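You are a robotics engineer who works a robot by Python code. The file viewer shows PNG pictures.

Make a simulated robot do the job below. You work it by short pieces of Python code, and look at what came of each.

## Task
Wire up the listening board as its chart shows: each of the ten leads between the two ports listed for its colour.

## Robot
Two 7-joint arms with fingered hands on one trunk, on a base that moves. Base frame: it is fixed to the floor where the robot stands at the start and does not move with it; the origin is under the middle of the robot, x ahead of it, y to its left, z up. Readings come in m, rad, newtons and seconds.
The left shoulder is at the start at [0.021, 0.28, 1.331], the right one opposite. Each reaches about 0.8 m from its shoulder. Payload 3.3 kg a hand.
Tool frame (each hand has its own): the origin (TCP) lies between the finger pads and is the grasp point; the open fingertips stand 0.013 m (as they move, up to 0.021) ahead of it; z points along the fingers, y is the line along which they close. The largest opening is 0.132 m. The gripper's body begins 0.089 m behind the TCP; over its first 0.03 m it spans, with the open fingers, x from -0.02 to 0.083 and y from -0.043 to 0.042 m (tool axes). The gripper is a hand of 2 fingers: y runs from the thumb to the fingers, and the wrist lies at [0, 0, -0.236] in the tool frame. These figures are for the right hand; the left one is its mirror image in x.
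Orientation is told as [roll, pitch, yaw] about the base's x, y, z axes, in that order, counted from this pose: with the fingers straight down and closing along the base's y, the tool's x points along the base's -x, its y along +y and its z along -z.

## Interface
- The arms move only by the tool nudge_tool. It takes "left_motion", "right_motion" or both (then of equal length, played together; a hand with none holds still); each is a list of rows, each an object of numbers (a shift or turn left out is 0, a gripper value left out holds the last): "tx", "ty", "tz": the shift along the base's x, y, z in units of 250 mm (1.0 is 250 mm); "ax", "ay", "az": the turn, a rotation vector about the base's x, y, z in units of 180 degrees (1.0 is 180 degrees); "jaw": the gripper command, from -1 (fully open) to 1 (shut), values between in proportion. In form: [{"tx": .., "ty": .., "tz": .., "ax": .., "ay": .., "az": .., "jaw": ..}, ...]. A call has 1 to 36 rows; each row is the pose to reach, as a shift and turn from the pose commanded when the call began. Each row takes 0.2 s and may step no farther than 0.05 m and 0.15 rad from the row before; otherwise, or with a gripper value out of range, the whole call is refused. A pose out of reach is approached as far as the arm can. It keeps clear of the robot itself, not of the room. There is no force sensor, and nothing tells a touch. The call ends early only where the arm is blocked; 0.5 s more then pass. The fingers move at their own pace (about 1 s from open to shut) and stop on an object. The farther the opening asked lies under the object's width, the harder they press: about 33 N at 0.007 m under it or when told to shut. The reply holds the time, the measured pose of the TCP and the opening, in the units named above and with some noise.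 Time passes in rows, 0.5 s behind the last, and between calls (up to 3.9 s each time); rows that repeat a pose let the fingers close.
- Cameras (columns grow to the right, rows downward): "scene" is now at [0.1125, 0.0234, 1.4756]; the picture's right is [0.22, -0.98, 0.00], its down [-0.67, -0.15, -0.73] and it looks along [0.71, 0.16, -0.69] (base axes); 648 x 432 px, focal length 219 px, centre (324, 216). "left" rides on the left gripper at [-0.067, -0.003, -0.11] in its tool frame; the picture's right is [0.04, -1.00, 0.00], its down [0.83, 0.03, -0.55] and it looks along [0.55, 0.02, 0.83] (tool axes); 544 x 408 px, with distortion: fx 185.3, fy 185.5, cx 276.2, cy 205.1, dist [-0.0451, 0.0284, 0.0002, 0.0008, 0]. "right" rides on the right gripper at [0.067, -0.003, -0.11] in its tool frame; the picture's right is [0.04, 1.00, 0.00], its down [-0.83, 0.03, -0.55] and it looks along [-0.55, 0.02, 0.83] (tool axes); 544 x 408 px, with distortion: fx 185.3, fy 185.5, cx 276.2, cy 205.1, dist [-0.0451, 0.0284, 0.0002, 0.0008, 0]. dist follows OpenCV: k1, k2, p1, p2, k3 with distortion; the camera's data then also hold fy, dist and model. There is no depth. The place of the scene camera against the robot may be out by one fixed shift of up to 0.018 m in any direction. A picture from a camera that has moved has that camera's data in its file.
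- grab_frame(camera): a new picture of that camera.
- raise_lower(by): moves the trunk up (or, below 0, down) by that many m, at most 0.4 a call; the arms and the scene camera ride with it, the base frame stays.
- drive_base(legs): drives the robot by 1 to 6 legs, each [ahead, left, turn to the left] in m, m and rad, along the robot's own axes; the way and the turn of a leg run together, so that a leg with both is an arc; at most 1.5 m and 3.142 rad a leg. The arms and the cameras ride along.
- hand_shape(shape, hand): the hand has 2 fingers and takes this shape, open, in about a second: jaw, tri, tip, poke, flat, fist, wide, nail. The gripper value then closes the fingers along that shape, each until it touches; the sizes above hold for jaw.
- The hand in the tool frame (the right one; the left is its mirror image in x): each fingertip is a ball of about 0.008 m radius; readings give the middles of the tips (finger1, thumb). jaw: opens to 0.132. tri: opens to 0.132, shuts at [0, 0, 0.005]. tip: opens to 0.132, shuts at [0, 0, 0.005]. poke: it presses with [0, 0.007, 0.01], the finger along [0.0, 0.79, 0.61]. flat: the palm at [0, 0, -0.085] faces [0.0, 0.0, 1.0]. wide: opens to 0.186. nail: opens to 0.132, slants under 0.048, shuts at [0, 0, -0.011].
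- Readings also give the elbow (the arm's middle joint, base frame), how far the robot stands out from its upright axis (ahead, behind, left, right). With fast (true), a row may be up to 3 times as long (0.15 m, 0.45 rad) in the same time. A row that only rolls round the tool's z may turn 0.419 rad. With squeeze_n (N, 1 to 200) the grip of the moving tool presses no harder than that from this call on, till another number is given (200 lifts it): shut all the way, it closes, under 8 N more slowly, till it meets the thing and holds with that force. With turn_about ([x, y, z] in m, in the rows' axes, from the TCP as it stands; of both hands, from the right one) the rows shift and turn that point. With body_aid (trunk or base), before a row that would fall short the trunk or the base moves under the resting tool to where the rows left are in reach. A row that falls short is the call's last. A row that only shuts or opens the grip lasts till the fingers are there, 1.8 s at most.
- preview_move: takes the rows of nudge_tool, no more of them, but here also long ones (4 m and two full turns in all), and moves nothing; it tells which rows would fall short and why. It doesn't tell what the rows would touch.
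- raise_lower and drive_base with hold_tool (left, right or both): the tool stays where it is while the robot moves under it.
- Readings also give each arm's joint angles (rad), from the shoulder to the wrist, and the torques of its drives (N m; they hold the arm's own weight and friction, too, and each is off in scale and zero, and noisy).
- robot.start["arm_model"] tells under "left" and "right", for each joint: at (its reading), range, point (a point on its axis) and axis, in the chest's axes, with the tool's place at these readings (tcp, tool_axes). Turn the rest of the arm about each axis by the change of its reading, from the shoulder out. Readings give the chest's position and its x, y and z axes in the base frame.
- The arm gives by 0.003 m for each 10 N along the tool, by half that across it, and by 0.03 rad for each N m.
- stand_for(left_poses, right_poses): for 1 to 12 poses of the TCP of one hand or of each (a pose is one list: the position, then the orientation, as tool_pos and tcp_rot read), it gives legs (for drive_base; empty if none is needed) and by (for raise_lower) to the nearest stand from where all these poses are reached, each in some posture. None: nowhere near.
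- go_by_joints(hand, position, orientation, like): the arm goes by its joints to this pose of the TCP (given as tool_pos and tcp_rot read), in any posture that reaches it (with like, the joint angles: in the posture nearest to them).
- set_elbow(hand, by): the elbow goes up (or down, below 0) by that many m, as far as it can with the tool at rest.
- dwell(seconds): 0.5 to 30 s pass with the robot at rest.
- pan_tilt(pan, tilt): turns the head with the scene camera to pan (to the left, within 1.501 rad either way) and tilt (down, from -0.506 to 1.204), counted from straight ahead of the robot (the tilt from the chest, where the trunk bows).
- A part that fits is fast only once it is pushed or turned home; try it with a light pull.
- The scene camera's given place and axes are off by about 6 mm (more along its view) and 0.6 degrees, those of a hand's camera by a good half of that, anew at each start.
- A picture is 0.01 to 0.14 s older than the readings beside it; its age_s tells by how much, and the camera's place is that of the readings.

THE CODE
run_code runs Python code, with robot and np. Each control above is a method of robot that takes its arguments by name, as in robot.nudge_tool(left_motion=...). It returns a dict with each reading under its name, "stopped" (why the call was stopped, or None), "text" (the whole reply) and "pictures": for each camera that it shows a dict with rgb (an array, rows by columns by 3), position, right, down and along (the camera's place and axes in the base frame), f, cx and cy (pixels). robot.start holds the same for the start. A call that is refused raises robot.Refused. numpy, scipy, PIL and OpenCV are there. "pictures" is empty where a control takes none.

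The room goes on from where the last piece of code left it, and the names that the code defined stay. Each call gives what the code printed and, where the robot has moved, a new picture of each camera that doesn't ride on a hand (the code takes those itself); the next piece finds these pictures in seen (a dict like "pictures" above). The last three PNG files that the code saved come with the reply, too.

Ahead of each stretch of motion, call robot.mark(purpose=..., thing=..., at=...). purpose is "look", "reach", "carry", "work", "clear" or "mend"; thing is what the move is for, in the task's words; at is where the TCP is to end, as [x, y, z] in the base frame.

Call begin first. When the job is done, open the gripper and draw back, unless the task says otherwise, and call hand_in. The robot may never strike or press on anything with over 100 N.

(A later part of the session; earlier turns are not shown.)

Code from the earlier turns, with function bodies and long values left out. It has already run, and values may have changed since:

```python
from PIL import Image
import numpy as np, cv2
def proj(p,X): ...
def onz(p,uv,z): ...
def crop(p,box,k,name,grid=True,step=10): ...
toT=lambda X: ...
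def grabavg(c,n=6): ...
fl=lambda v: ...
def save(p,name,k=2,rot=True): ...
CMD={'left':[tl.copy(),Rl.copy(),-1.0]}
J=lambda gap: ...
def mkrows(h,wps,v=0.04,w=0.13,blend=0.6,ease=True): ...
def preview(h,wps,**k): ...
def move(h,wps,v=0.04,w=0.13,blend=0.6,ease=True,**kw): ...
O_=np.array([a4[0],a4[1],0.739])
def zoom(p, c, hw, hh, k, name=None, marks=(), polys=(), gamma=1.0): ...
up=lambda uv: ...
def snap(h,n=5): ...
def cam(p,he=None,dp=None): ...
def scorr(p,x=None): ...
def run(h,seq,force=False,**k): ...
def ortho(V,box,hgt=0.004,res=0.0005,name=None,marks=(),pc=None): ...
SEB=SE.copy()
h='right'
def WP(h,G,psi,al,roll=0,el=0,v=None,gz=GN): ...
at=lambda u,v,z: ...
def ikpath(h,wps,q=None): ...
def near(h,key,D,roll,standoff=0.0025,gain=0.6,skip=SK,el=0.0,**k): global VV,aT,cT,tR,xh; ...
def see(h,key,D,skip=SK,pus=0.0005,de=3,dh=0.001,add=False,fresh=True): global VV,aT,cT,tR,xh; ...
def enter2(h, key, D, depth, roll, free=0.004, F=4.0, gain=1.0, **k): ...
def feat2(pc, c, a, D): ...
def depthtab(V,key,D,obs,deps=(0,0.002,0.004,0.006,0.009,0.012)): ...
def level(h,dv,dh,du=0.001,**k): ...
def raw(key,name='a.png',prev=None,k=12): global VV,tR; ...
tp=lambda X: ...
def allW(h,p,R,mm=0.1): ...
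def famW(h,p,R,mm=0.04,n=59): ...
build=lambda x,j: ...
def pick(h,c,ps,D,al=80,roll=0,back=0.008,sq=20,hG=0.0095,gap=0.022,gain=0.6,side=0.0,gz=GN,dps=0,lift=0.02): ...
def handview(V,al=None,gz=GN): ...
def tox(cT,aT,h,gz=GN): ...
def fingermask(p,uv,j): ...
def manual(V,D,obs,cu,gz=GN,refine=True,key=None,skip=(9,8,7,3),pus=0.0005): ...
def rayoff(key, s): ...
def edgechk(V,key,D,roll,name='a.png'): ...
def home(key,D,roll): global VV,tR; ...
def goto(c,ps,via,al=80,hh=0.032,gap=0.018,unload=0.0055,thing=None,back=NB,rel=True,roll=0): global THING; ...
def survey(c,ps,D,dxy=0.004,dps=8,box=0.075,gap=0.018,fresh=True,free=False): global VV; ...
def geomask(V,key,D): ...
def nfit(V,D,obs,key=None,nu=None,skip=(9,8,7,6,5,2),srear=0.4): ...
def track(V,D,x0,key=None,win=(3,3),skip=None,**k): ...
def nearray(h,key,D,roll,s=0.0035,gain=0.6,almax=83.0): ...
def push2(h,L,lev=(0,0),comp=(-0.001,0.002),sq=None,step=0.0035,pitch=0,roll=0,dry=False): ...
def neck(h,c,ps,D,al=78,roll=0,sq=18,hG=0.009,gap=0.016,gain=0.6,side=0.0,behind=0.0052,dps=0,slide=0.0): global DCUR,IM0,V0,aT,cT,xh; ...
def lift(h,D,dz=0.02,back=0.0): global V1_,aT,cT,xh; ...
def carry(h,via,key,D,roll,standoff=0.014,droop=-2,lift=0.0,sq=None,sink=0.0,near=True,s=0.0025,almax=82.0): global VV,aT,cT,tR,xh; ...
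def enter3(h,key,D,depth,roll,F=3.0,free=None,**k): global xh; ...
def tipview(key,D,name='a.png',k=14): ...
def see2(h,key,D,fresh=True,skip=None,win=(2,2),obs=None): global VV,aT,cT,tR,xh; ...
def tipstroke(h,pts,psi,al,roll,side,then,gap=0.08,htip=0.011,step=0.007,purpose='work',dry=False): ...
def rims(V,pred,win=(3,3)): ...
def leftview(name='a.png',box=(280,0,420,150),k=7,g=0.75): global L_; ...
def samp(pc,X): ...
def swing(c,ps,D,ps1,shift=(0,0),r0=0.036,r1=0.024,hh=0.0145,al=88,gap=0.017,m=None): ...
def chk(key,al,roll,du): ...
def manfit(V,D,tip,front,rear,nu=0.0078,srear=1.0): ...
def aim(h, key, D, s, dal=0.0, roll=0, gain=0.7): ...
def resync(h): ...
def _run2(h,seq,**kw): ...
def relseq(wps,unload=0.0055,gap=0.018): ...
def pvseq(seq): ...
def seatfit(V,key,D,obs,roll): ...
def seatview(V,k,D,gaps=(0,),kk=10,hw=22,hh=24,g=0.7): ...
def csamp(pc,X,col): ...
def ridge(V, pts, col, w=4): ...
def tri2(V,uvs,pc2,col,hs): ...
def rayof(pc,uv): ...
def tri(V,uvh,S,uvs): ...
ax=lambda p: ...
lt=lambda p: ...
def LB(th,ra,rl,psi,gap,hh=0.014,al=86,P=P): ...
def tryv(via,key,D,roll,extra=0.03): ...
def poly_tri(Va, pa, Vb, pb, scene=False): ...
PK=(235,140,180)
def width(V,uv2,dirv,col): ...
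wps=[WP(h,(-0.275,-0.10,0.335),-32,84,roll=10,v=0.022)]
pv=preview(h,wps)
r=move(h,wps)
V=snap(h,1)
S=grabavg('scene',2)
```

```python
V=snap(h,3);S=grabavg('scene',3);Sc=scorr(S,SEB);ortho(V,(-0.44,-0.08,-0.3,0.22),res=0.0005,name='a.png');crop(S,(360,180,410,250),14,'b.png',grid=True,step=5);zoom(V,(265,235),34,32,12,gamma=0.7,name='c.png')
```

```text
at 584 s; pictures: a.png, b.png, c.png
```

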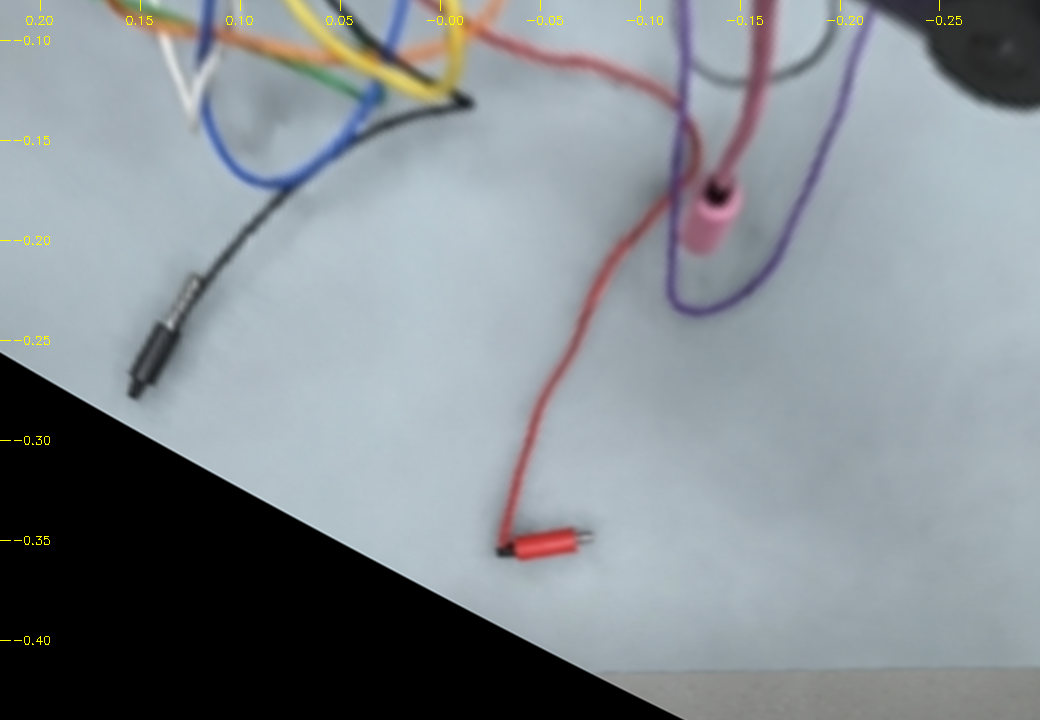

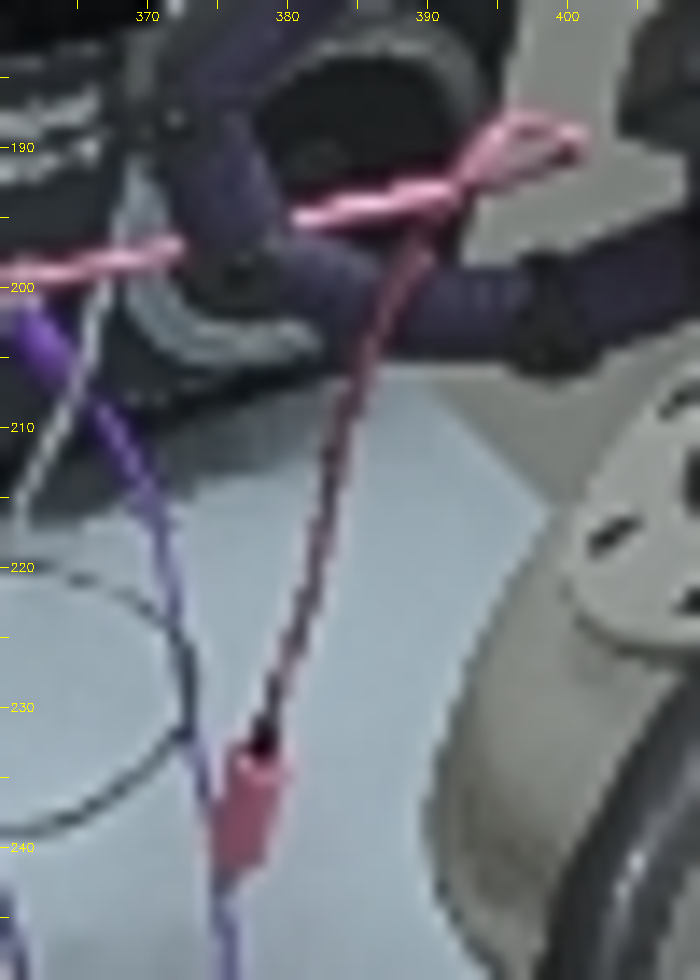

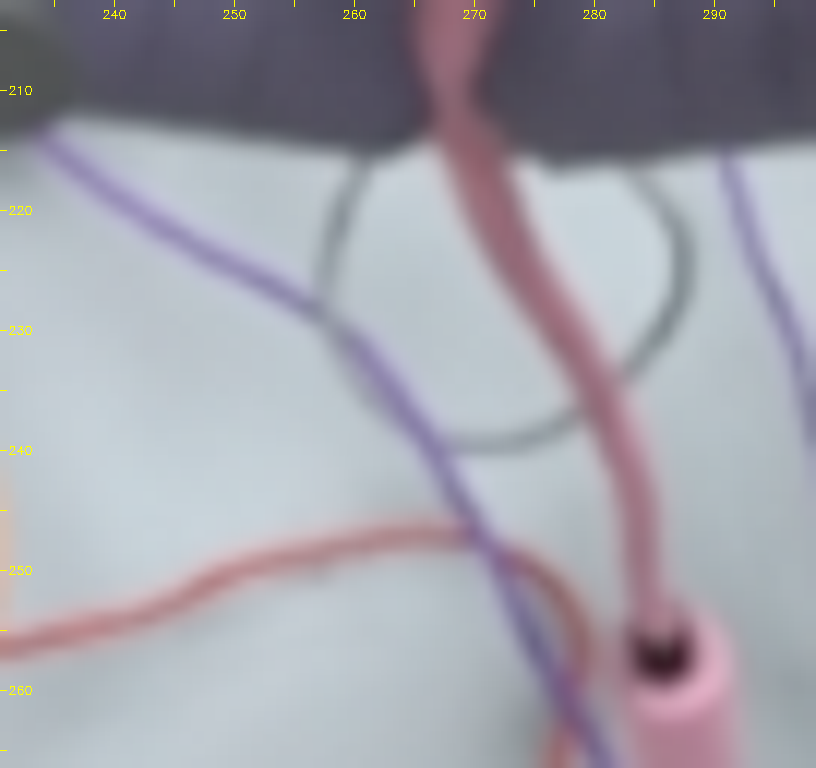

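```python
T_=np.array([-0.335,0.085,0]);dd=ax(-48)
def laywps(al0,ps0,ro):
    return [WP(h,(-0.30,0.02,0.27),ps0,al0-3,roll=ro,v=0.035),WP(h,T_+[0,0,0.195],ps0,al0,roll=ro,v=0.025),WP(h,T_+0.008*dd+[0,0,0.174],ps0,al0,roll=ro,v=0.012),WP(h,T_+0.07*dd+[0,0,0.158],ps0,al0-4,roll=ro,v=0.018),WP(h,T_+0.105*dd+[0,0,0.132],ps0,al0-7,roll=ro*.7,v=0.016),WP(h,T_+0.128*dd+[0,0,0.104],ps0,al0-9,roll=ro*.5,v=0.016),WP(h,T_+0.138*dd+[0,0,0.085],ps0,al0-10,roll=ro*.4,v=0.014)]
for al0,ps0,ro in [(98,-20,8),(98,0,8),(96,20,8),(100,-30,4)]:
    w=laywps(al0,ps0,ro);print(al0,ps0,ro,preview(h,w)['text'].split('\n')[0][:160])
ikpath(h,laywps(98,0,8))
```

```text
98 -20 8 right hand would fall short: row 6, 7, 8, 9 (row 6: joint 2, 4 at its end (1 is at the shoulder); short by 0.01 m and 0.0 rad; another posture of the arm reache
98 0 8 every row is in reach
96 20 8 every row is in reach
100 -30 4 every row is in reach
[-0.301  0.022  0.259] [ 0.34  2.14 -0.43  2.44 -0.98  0.4   1.47] margin 0.07 elbow [-0.38 -0.19  0.63]
[-0.337  0.087  0.184] [-0.43  2.12  0.    2.49 -0.72  0.06  1.72] margin 0.03 elbow [-0.3  -0.11  0.61]
[-0.331  0.081  0.163] [-0.51  2.09 -0.02  2.44 -0.69  0.01  1.65] margin 0.07 elbow [-0.29 -0.11  0.6 ]
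[-0.289  0.035  0.147] [-0.31  2.04 -0.35  2.32 -0.63  0.01  1.4 ] margin 0.19 elbow [-0.31 -0.14  0.6 ]
[-0.265  0.008  0.121] [-0.35  1.98 -0.38  2.22 -0.64 -0.06  1.3 ] margin 0.29 elbow [-0.3  -0.15  0.58]
[-0.249 -0.009  0.093] [-0.44  1.89 -0.34  2.13 -0.65 -0.13  1.22] margin 0.38 elbow [-0.3  -0.15  0.55]
[-0.242 -0.017  0.074] [-0.54  1.83 -0.26  2.07 -0.66 -0.17  1.17] margin 0.44 elbow [-0.3  -0.16  0.53]
at 584 s; pictures: scene
```

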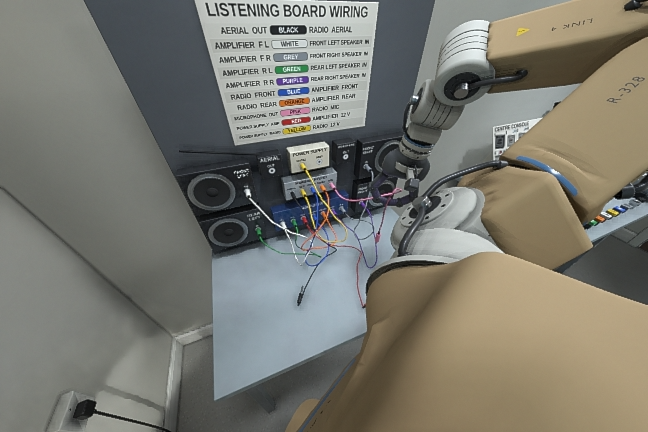

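```python
w=laywps(96,20,8);robot.mark(purpose='carry',thing='pink lead',at=fl(w[-1][0]));r=move(h,w)
V=snap(h,3);save(V,'a.png',2);ortho(V,(-0.42,-0.12,-0.16,0.2),res=0.0004,name='b.png');S=grabavg('scene',3);crop(S,(280,200,400,340),7,'c.png',grid=True)
```

```text
t=589.3 rows=26 T=[-0.2423 -0.0176  0.0726] err(mm)=[-0.2 -0.9 -1.4] rot=[ 0.001  0.005 -0.002] gap=0.0 q=[-0.098, 1.696, -0.583, 2.072, -0.796, -0.204, 0.74]
at 589 s; pictures: scene, a.png, b.png, c.png
```

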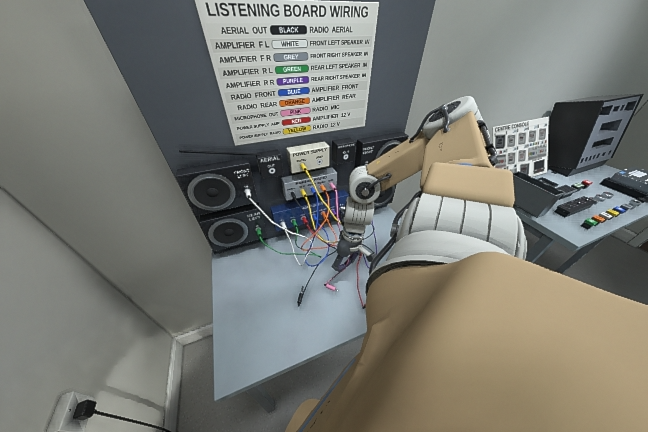

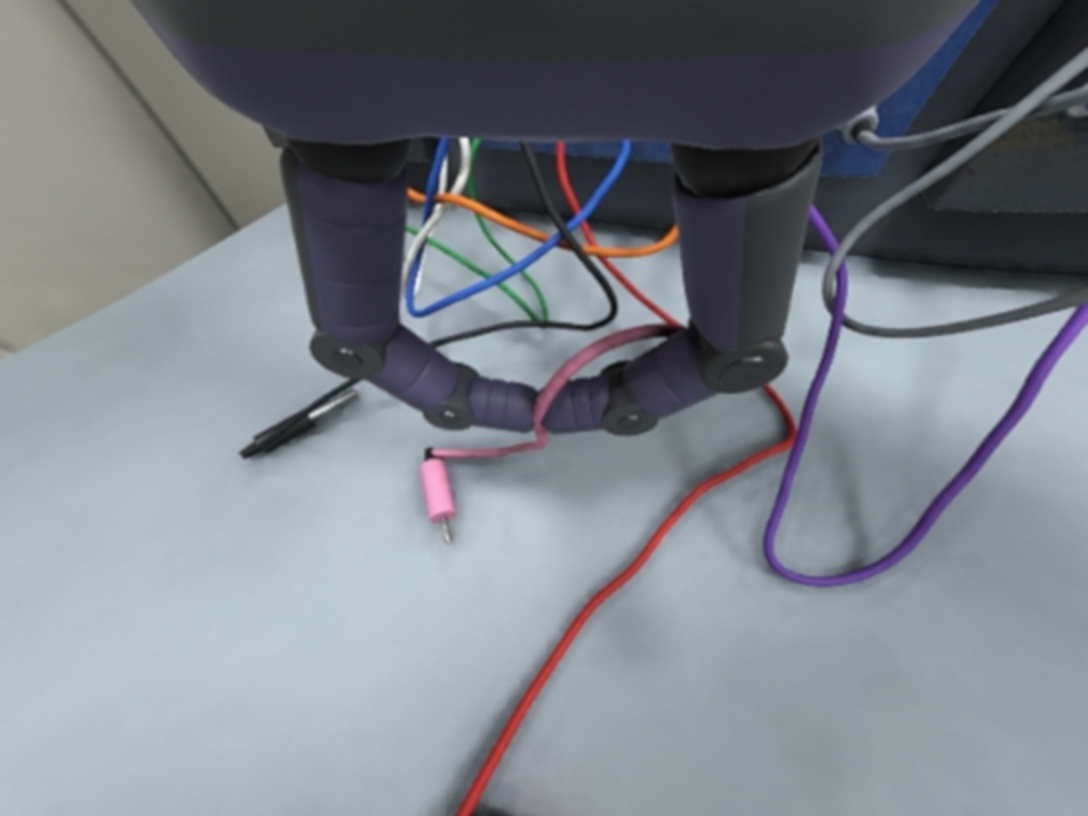

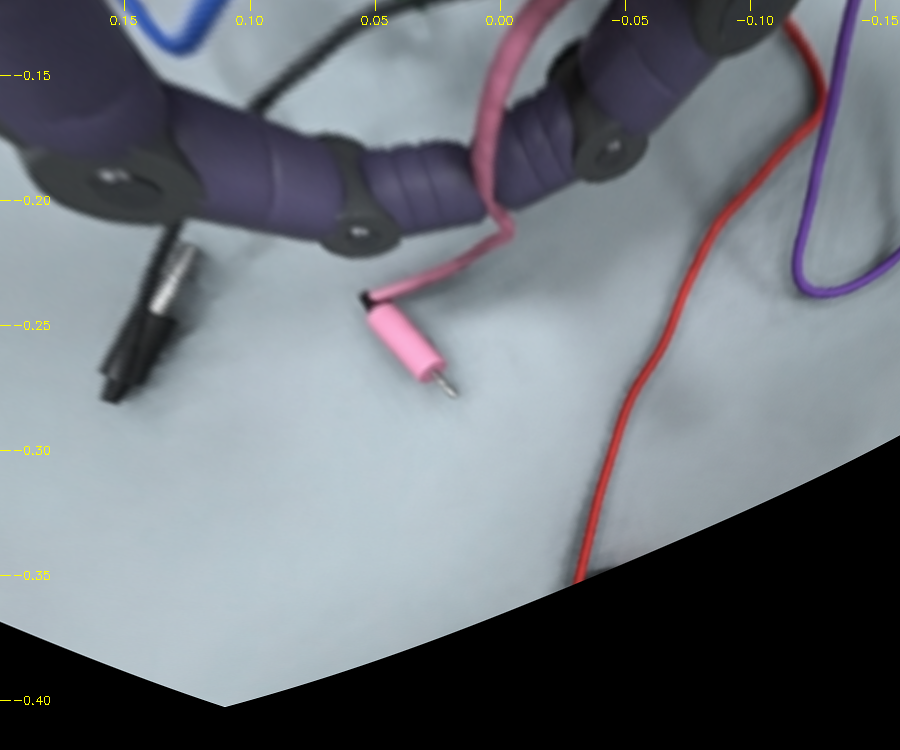

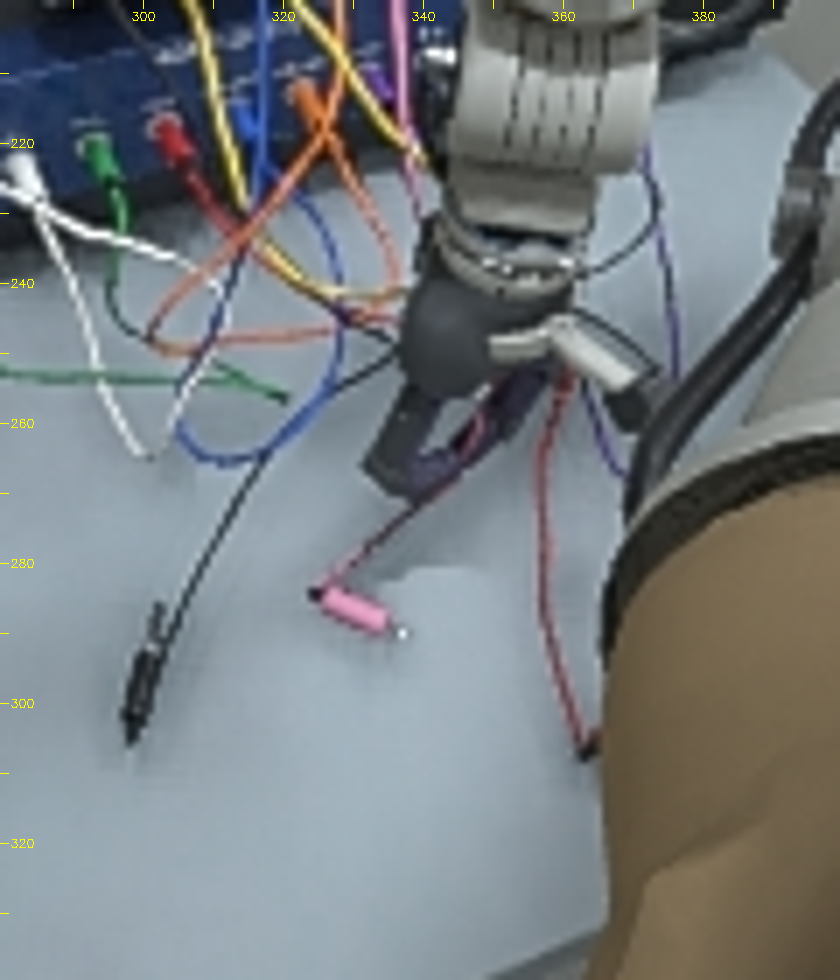

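```python
print(tri(V,(214.5,226.5),S,(324.5,284.5)),tri(V,(224,270),S,(337,290)))
w=[WP(h,(-0.275,0.02,0.14),25,91,roll=6,v=0.025),WP(h,(-0.325,0.065,0.168),30,95,roll=7,v=0.025),WP(h,(-0.322,0.058,0.148),30,95,roll=7,v=0.012),WP(h,(-0.287,0.005,0.136),35,92,roll=6,v=0.014)]
pv=preview(h,w);assert 'every row' in pv['text'],pv['text']
robot.mark(purpose='mend',thing='pink lead',at=fl(w[-1][0]));r=move(h,w)
V=snap(h,2);save(V,'a.png',2);S=grabavg('scene',2);crop(S,(300,240,380,330),11,'c.png',grid=True,step=5);zoom(V,(235,235),60,45,8,name='b.png')
```

```text
(array([-0.2415,  0.0505,  0.0075]), 0.0003) (array([-0.2779,  0.0179,  0.0051]), 0.0038)
t=593.1 rows=15 T=[-0.2879  0.0069  0.1251] err(mm)=[0.1 1.2 0. ] rot=[-0.     0.001 -0.003] gap=0.0 q=[0.834, 1.642, -1.15, 2.246, -1.234, -0.065, 0.681]
at 593 s; pictures: scene, a.png, c.png, b.png
```

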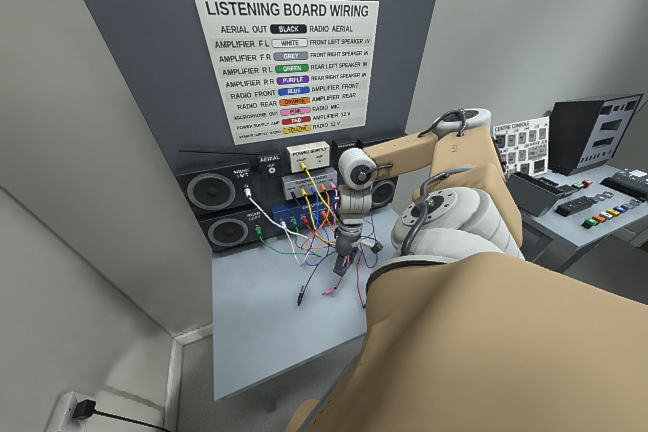

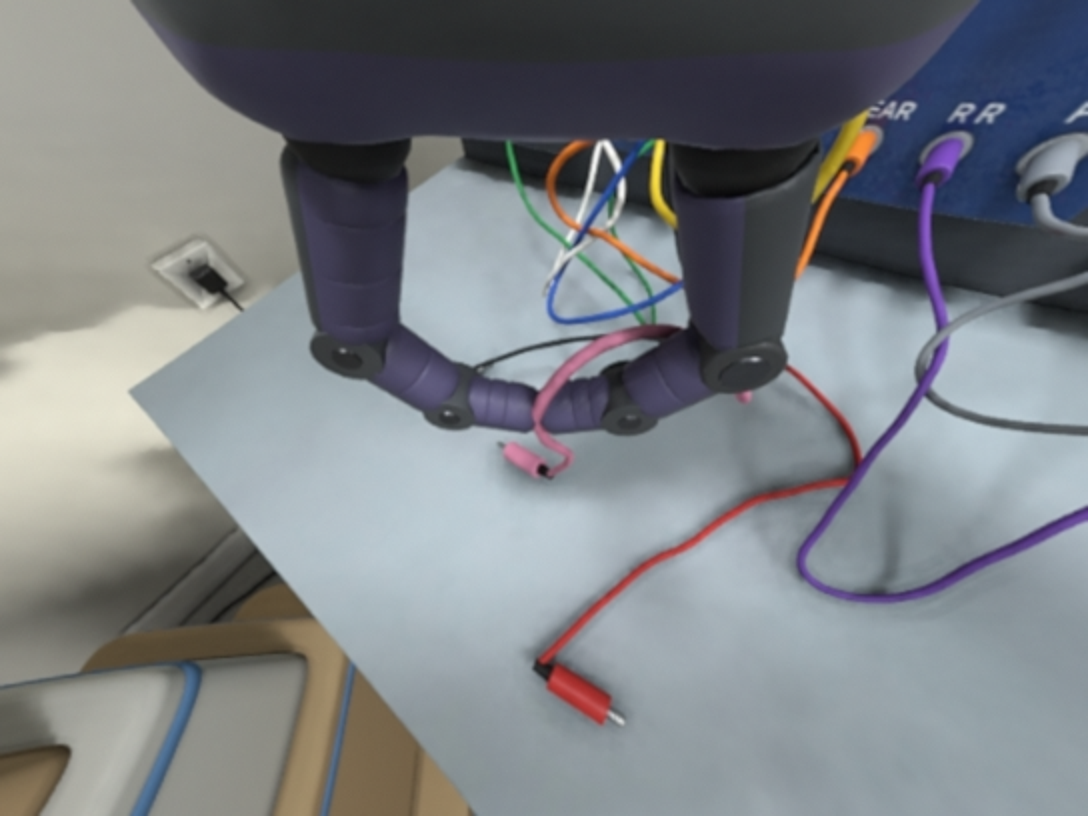

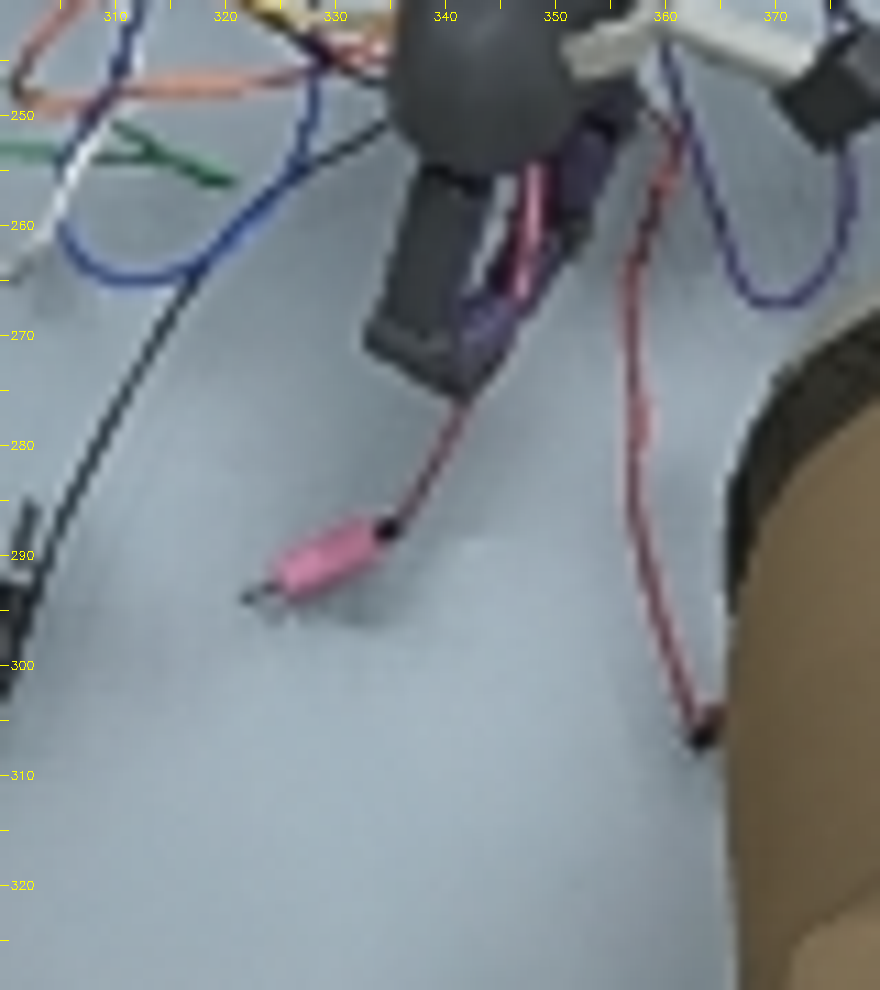

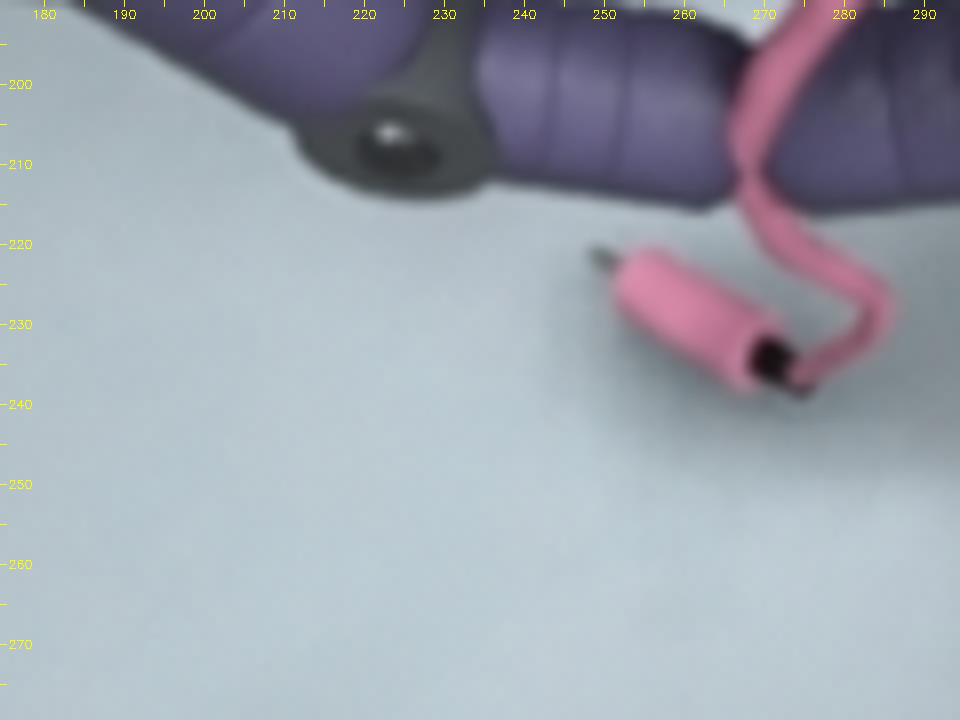

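```python
Jn=tri(V,(274.5,237),S,(335.7,287.3));Tp=tri(V,(248.7,221),S,(322,293.8));print(Jn,Tp,np.degrees(np.arctan2(*(Tp[0]-Jn[0])[[1,0]])))
```

```text
(array([-0.2731,  0.0227,  0.0175]), 0.0019) (array([-0.2716,  0.0699,  0.0058]), 0.0014) 88.17977216221983
at 593 s; pictures: none, as the robot has not moved
```

```python
w=[WP(h,(-0.270,-0.012,0.13),38,91,roll=5,v=0.012),WP(h,(-0.256,-0.042,0.105),44,88,roll=4,v=0.014),WP(h,(-0.25,-0.058,0.075),50,86,roll=3,v=0.014)]
pv=preview(h,w);assert 'every row' in pv['text'],pv['text']
robot.mark(purpose='carry',thing='pink lead',at=fl(w[-1][0]));r=move(h,w)
V=snap(h,2);save(V,'a.png',2);S=grabavg('scene',4);crop(S,(300,240,380,330),11,'c.png',grid=True,step=5);ortho(V,(-0.42,-0.12,-0.16,0.2),res=0.0004,name='b.png')
```

```text
t=595.4 rows=10 T=[-0.2493 -0.0567  0.0629] err(mm)=[ 0.6  0.3 -1.1] rot=[0.001 0.001 0.001] gap=0.0 q=[0.668, 1.723, -1.388, 1.997, -0.771, -0.117, 0.045]
at 596 s; pictures: scene, a.png, c.png, b.png
```

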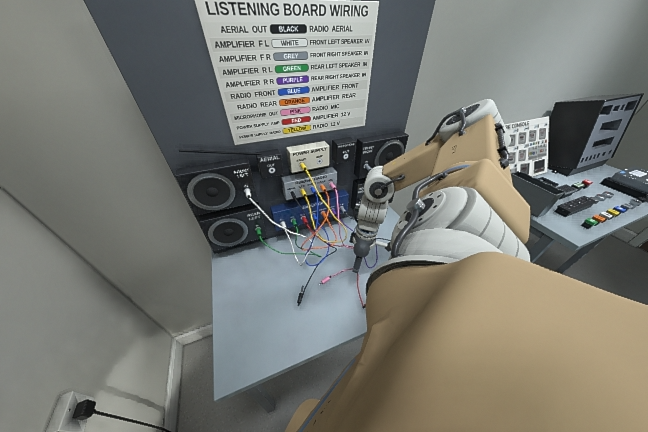

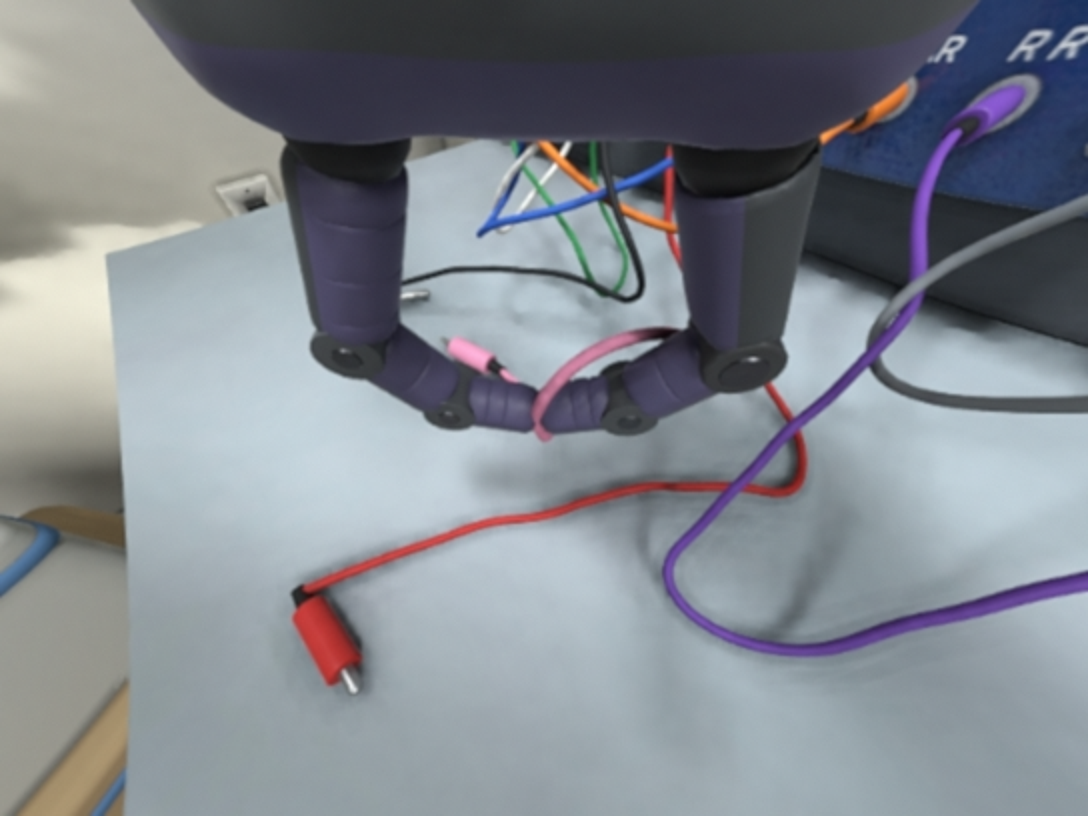

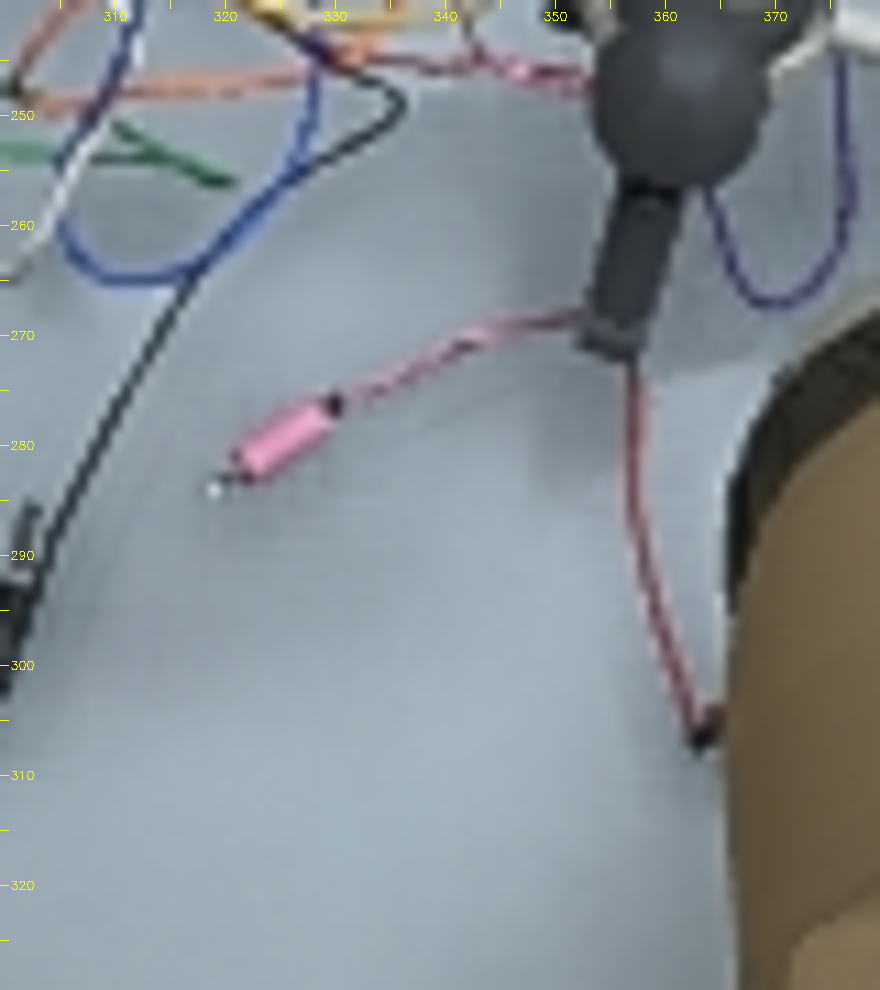

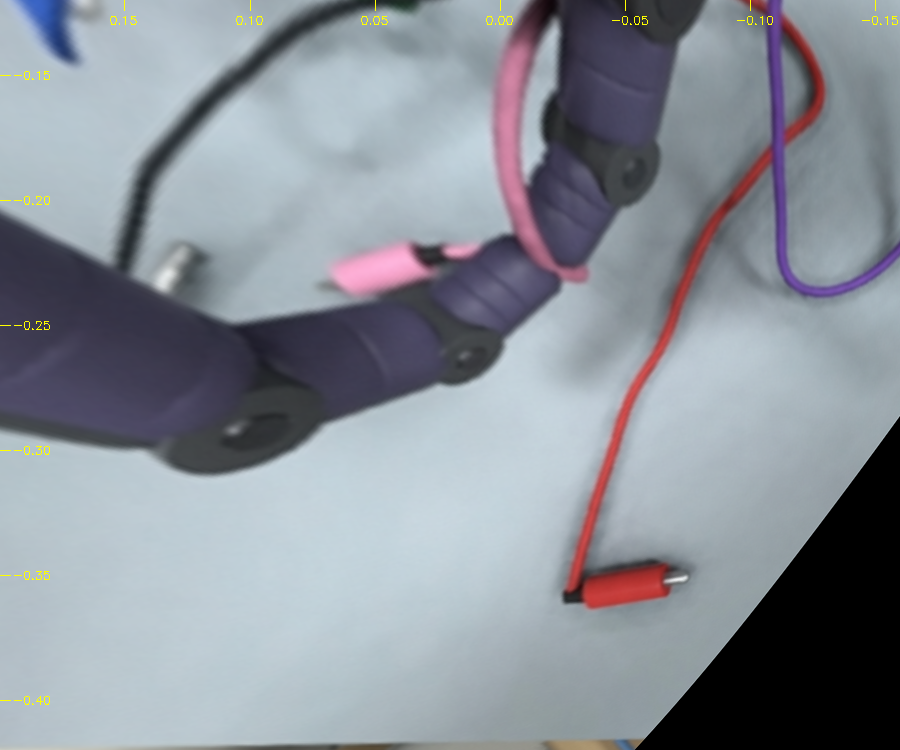

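```python
w=[WP(h,(-0.29,-0.052,0.062),68,84,roll=2,v=0.016)]
seq=mkrows(h,w);p,R,_=seq[-1];keep=CMD[h];CMD[h]=[p,R,J(0.024)]
w2=[WP(h,(-0.305,-0.08,0.07),72,84,roll=2,v=0.02),WP(h,(-0.305,-0.06,0.125),95,82,v=0.03)];w2=[(x[0],x[1],J(0.024 if i==0 else 0.018),x[3]) for i,x in enumerate(w2)]
seq=seq+[(p,R,J(0.024))]+mkrows(h,w2);CMD[h]=keep;assert pvseq(seq)
robot.mark(purpose='clear',thing='pink lead',at=fl(seq[-1][0]));r=run(h,seq)
V=snap(h,2);save(V,'a.png',2);S=grabavg('scene',4);crop(S,(300,200,400,330),8,'c.png',grid=True,step=5);ortho(V,(-0.42,-0.12,-0.16,0.2),res=0.0004,name='b.png')
```

```text
13 every row is in reach
t=599.4 rows=13 T=[-0.305  -0.0586  0.1127] err(mm)=[ 0.1 -0.1 -1.4] rot=[-0.003  0.005  0.003] gap=0.0176 q=[0.576, 1.965, -1.36, 2.283, -0.66, -0.096, -0.689]
at 600 s; pictures: scene, a.png, c.png, b.png
```

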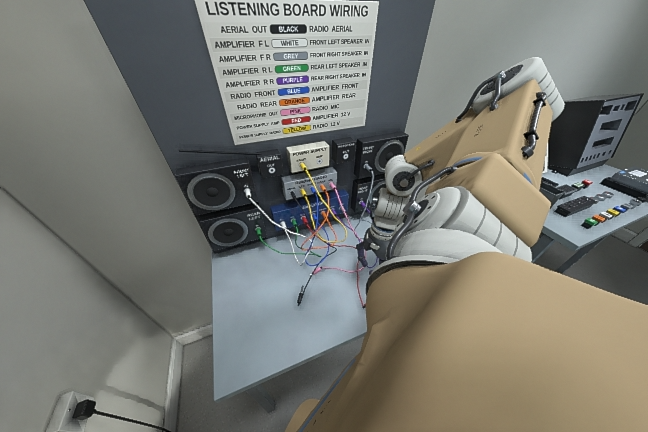

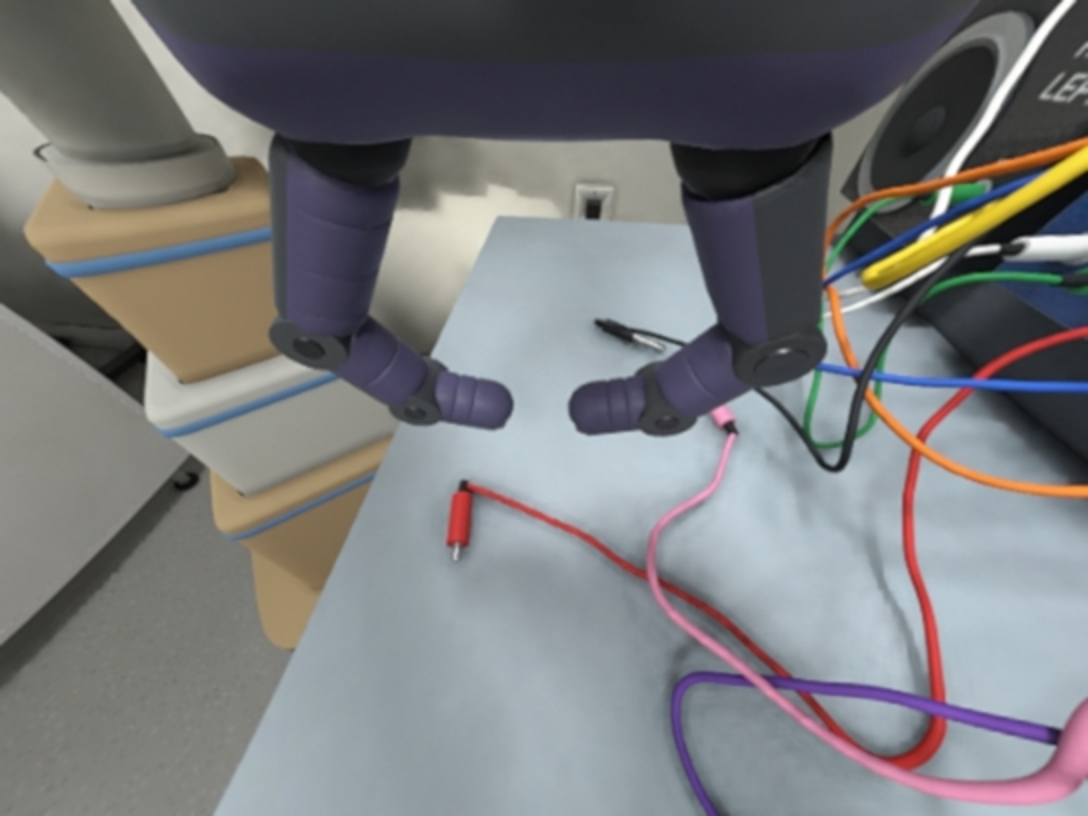

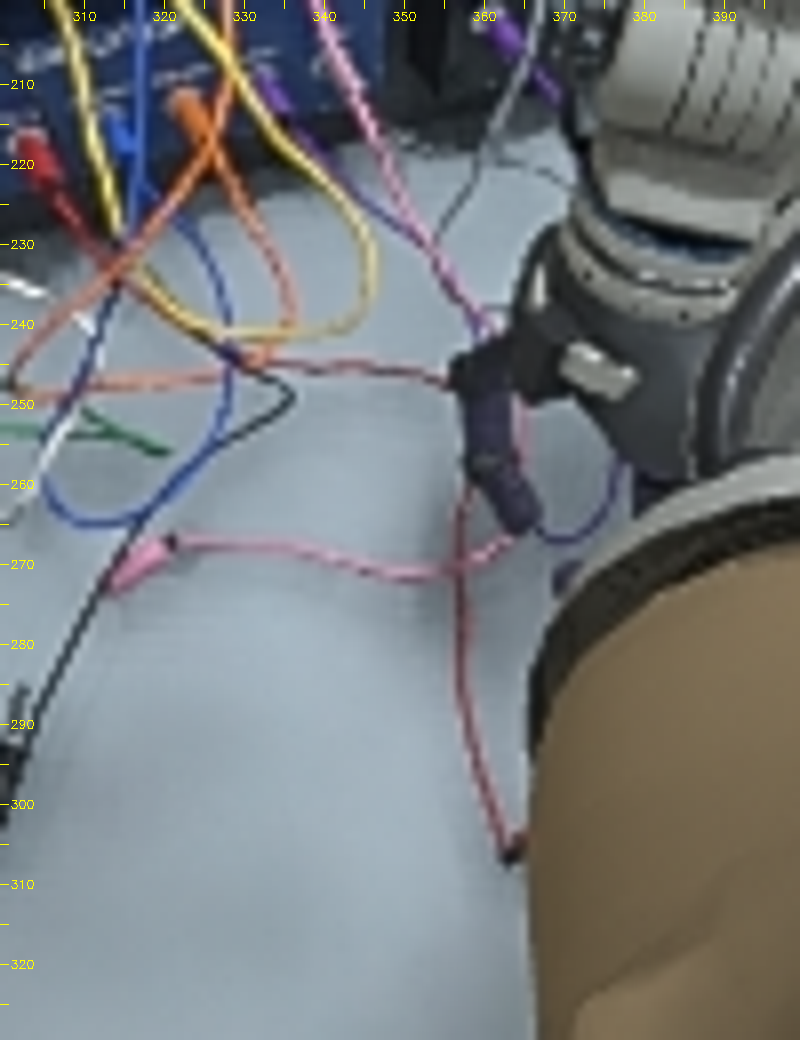

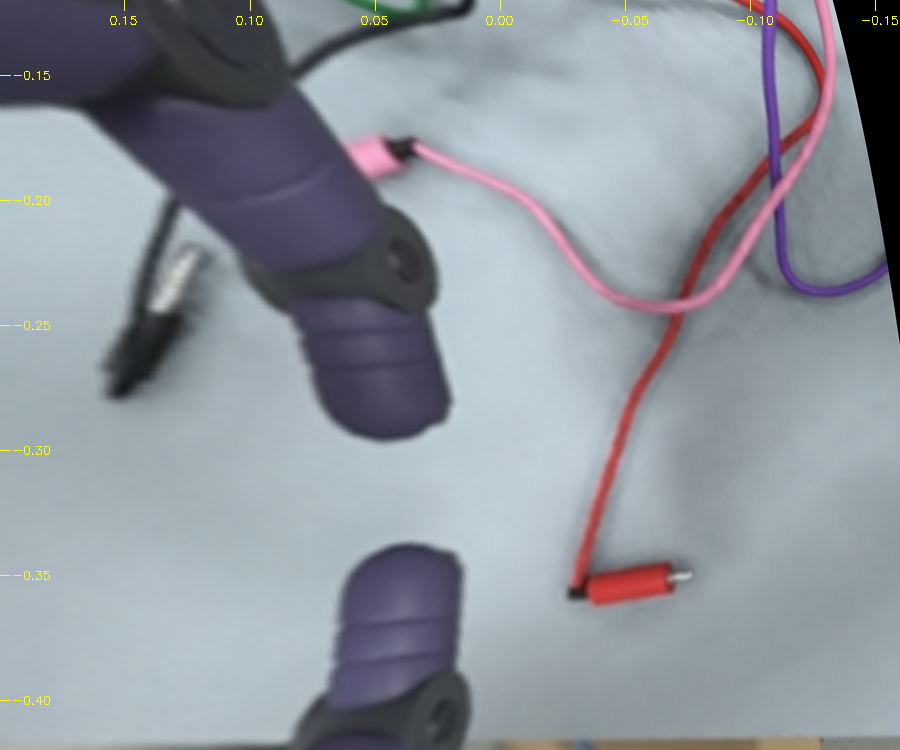

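```python
Sc=scorr(S,SEB)
pts=ridge(V,[(733,435),(724,462),(713,490),(690,505),(663,522),(651,555),(657,590),(690,628),(730,660)],PK,w=4)
X=tri2(V,pts,Sc,PK,np.linspace(-0.004,0.06,65));print(X[::2].round(4))
print('joint',tri(V,(366.5,215),S,(321.3,267.2)))
def epi(uvs,box,k=8):
    im=crop(S,box,k,'b.png',grid=True,step=5)
    for i,uv in enumerate(uvs):
        Pp=np.array([proj(Sc,onz(cam(V),up(np.array(uv)/2-.25),O_[2]+hh)) for hh in np.arange(0,0.17,0.02)]);q=np.round((Pp-box[:2]+.5)*k).astype(np.int32);cv2.polylines(im,[q],False,(0,255,255),1)
        for x in q:cv2.circle(im,(int(x[0]),int(x[1])),2,(255,255,255),1)
        cv2.putText(im,str(i),(int(q[0][0])-12,int(q[0][1])),0,0.5,(255,0,255),2)
    Image.fromarray(im).save('b.png')
epi([(872,278),(840,468),(825,368),(900,380),(870,400),(950,465)],(285,195,375,290),10)
print(toT(cam(V)['position']))
```

```text
[[-0.1814  0.0293  0.0083]
 [-0.1916  0.0099  0.0131]
 [-0.1972 -0.0041  0.0117]
 [-0.2044 -0.0164  0.0112]
 [-0.2156 -0.0268  0.0141]
 [-0.2283 -0.0373  0.0194]
 [-0.2432 -0.0537  0.0345]
 [-0.2504 -0.0673  0.0392]
 [-0.2502 -0.0761  0.0321]
 [-0.244  -0.082   0.021 ]
 [-0.2326 -0.0905  0.0087]
 [-0.2236 -0.0995  0.0156]]
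joint (array([-0.1778,  0.0359,  0.0051]), 0.0036)
[-0.2967 -0.1397  0.2128]
at 600 s; pictures: b.png
```

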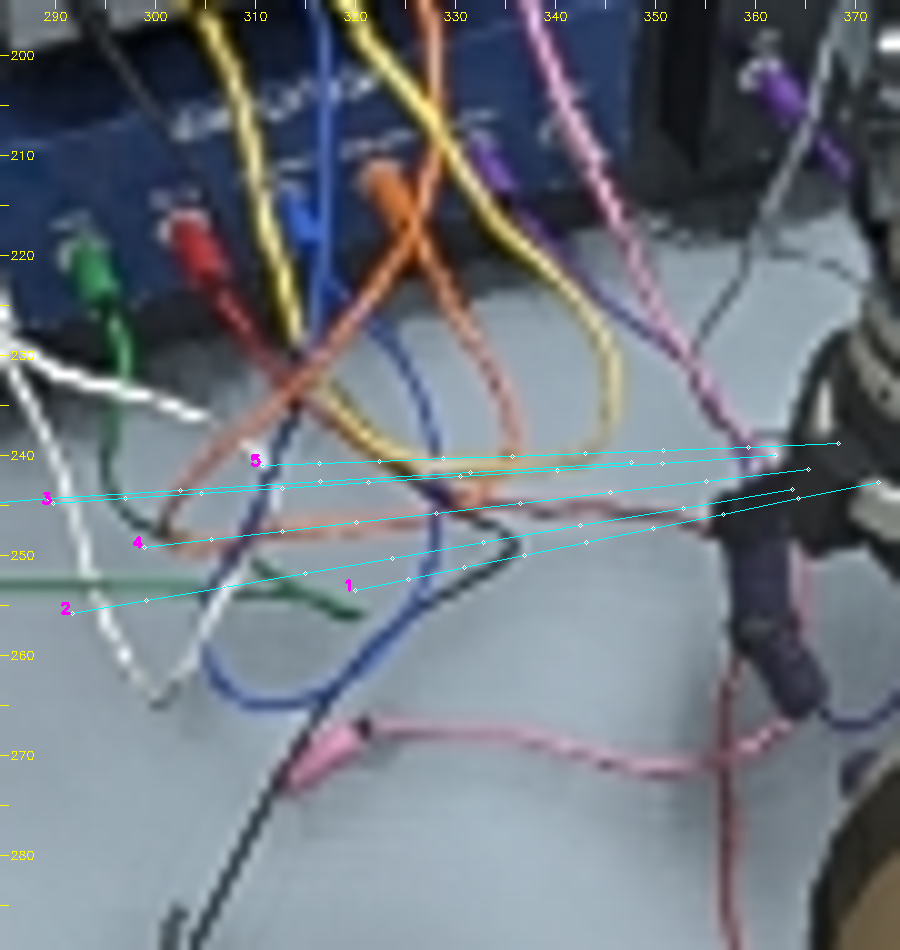

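```python
print('yellow',tri(V,(436,139),S,(336,241.3)),tri(V,(470,125),S,(345,236)));print('black',tri(V,(420,234),S,(336,249.5)));print('blue',tri(V,(412,184),S,(327.7,249.5)),tri(V,(450,190),S,(328,242)));print('orange',tri(V,(435,200),S,(322,246.7)),tri(V,(475,232),S,(336,240)))
print('blue end', [toT(onz(Sc,np.array([312,265.]),O_[2]+hh)).round(3) for hh in (0.05,0.07,0.09)], 'yellow end',[toT(onz(Sc,np.array([345.5,234.]),O_[2]+hh)).round(3) for hh in (0.14,0.16,0.18)])
```

```text
yellow (array([-0.1942, -0.0066,  0.1456]), 0.0004) (array([-0.2031, -0.0318,  0.1668]), 0.0017)
black (array([-0.16  , -0.0257,  0.0574]), 0.0021)
blue (array([-0.1715,  0.0114,  0.0886]), 0.0005) (array([-0.1463,  0.0001,  0.0946]), 0.0009)
orange (array([-0.132 ,  0.017 ,  0.0645]), 0.0008) (array([-0.1355, -0.0349,  0.0812]), 0.0)
blue end [array([-0.184,  0.073,  0.05 ]), array([-0.198,  0.077,  0.07 ]), array([-0.212,  0.081,  0.09 ])] yellow end [array([-0.171, -0.051,  0.14 ]), array([-0.188, -0.041,  0.16 ]), array([-0.205, -0.032,  0.18 ])]
at 600 s; pictures: none, as the robot has not moved
```

```python
Gp=np.array([-0.197,-0.004,0.012])
wps=[WP(h,(-0.26,-0.048,0.078),72,76,v=0.03),WP(h,Gp-0.016*ax(60)+[0,0,0.028],60,70,v=0.02)]
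ikpath(h,wps);pv=preview(h,wps);assert 'every row' in pv['text'],pv['text']
robot.mark(purpose='mend',thing='pink lead',at=fl(wps[-1][0]));r=move(h,wps)
V2=snap(h,3);save(V2,'a.png',2)
```

```text
[-0.259 -0.045  0.067] [ 0.58  1.81 -1.49  2.06 -0.43 -0.1  -0.42] margin 0.45 elbow [-0.35 -0.21  0.52]
[-0.203 -0.015  0.03 ] [ 0.59  1.63 -1.52  1.85 -0.3  -0.1  -0.26] margin 0.66 elbow [-0.33 -0.2   0.48]
t=603.4 rows=9 T=[-0.2048 -0.0154  0.0277] err(mm)=[-1.7 -0.8 -2. ] rot=[0.001 0.003 0.004] gap=0.0176 q=[0.586, 1.637, -1.524, 1.854, -0.284, -0.089, -0.264]
at 603 s; pictures: scene, a.png
```

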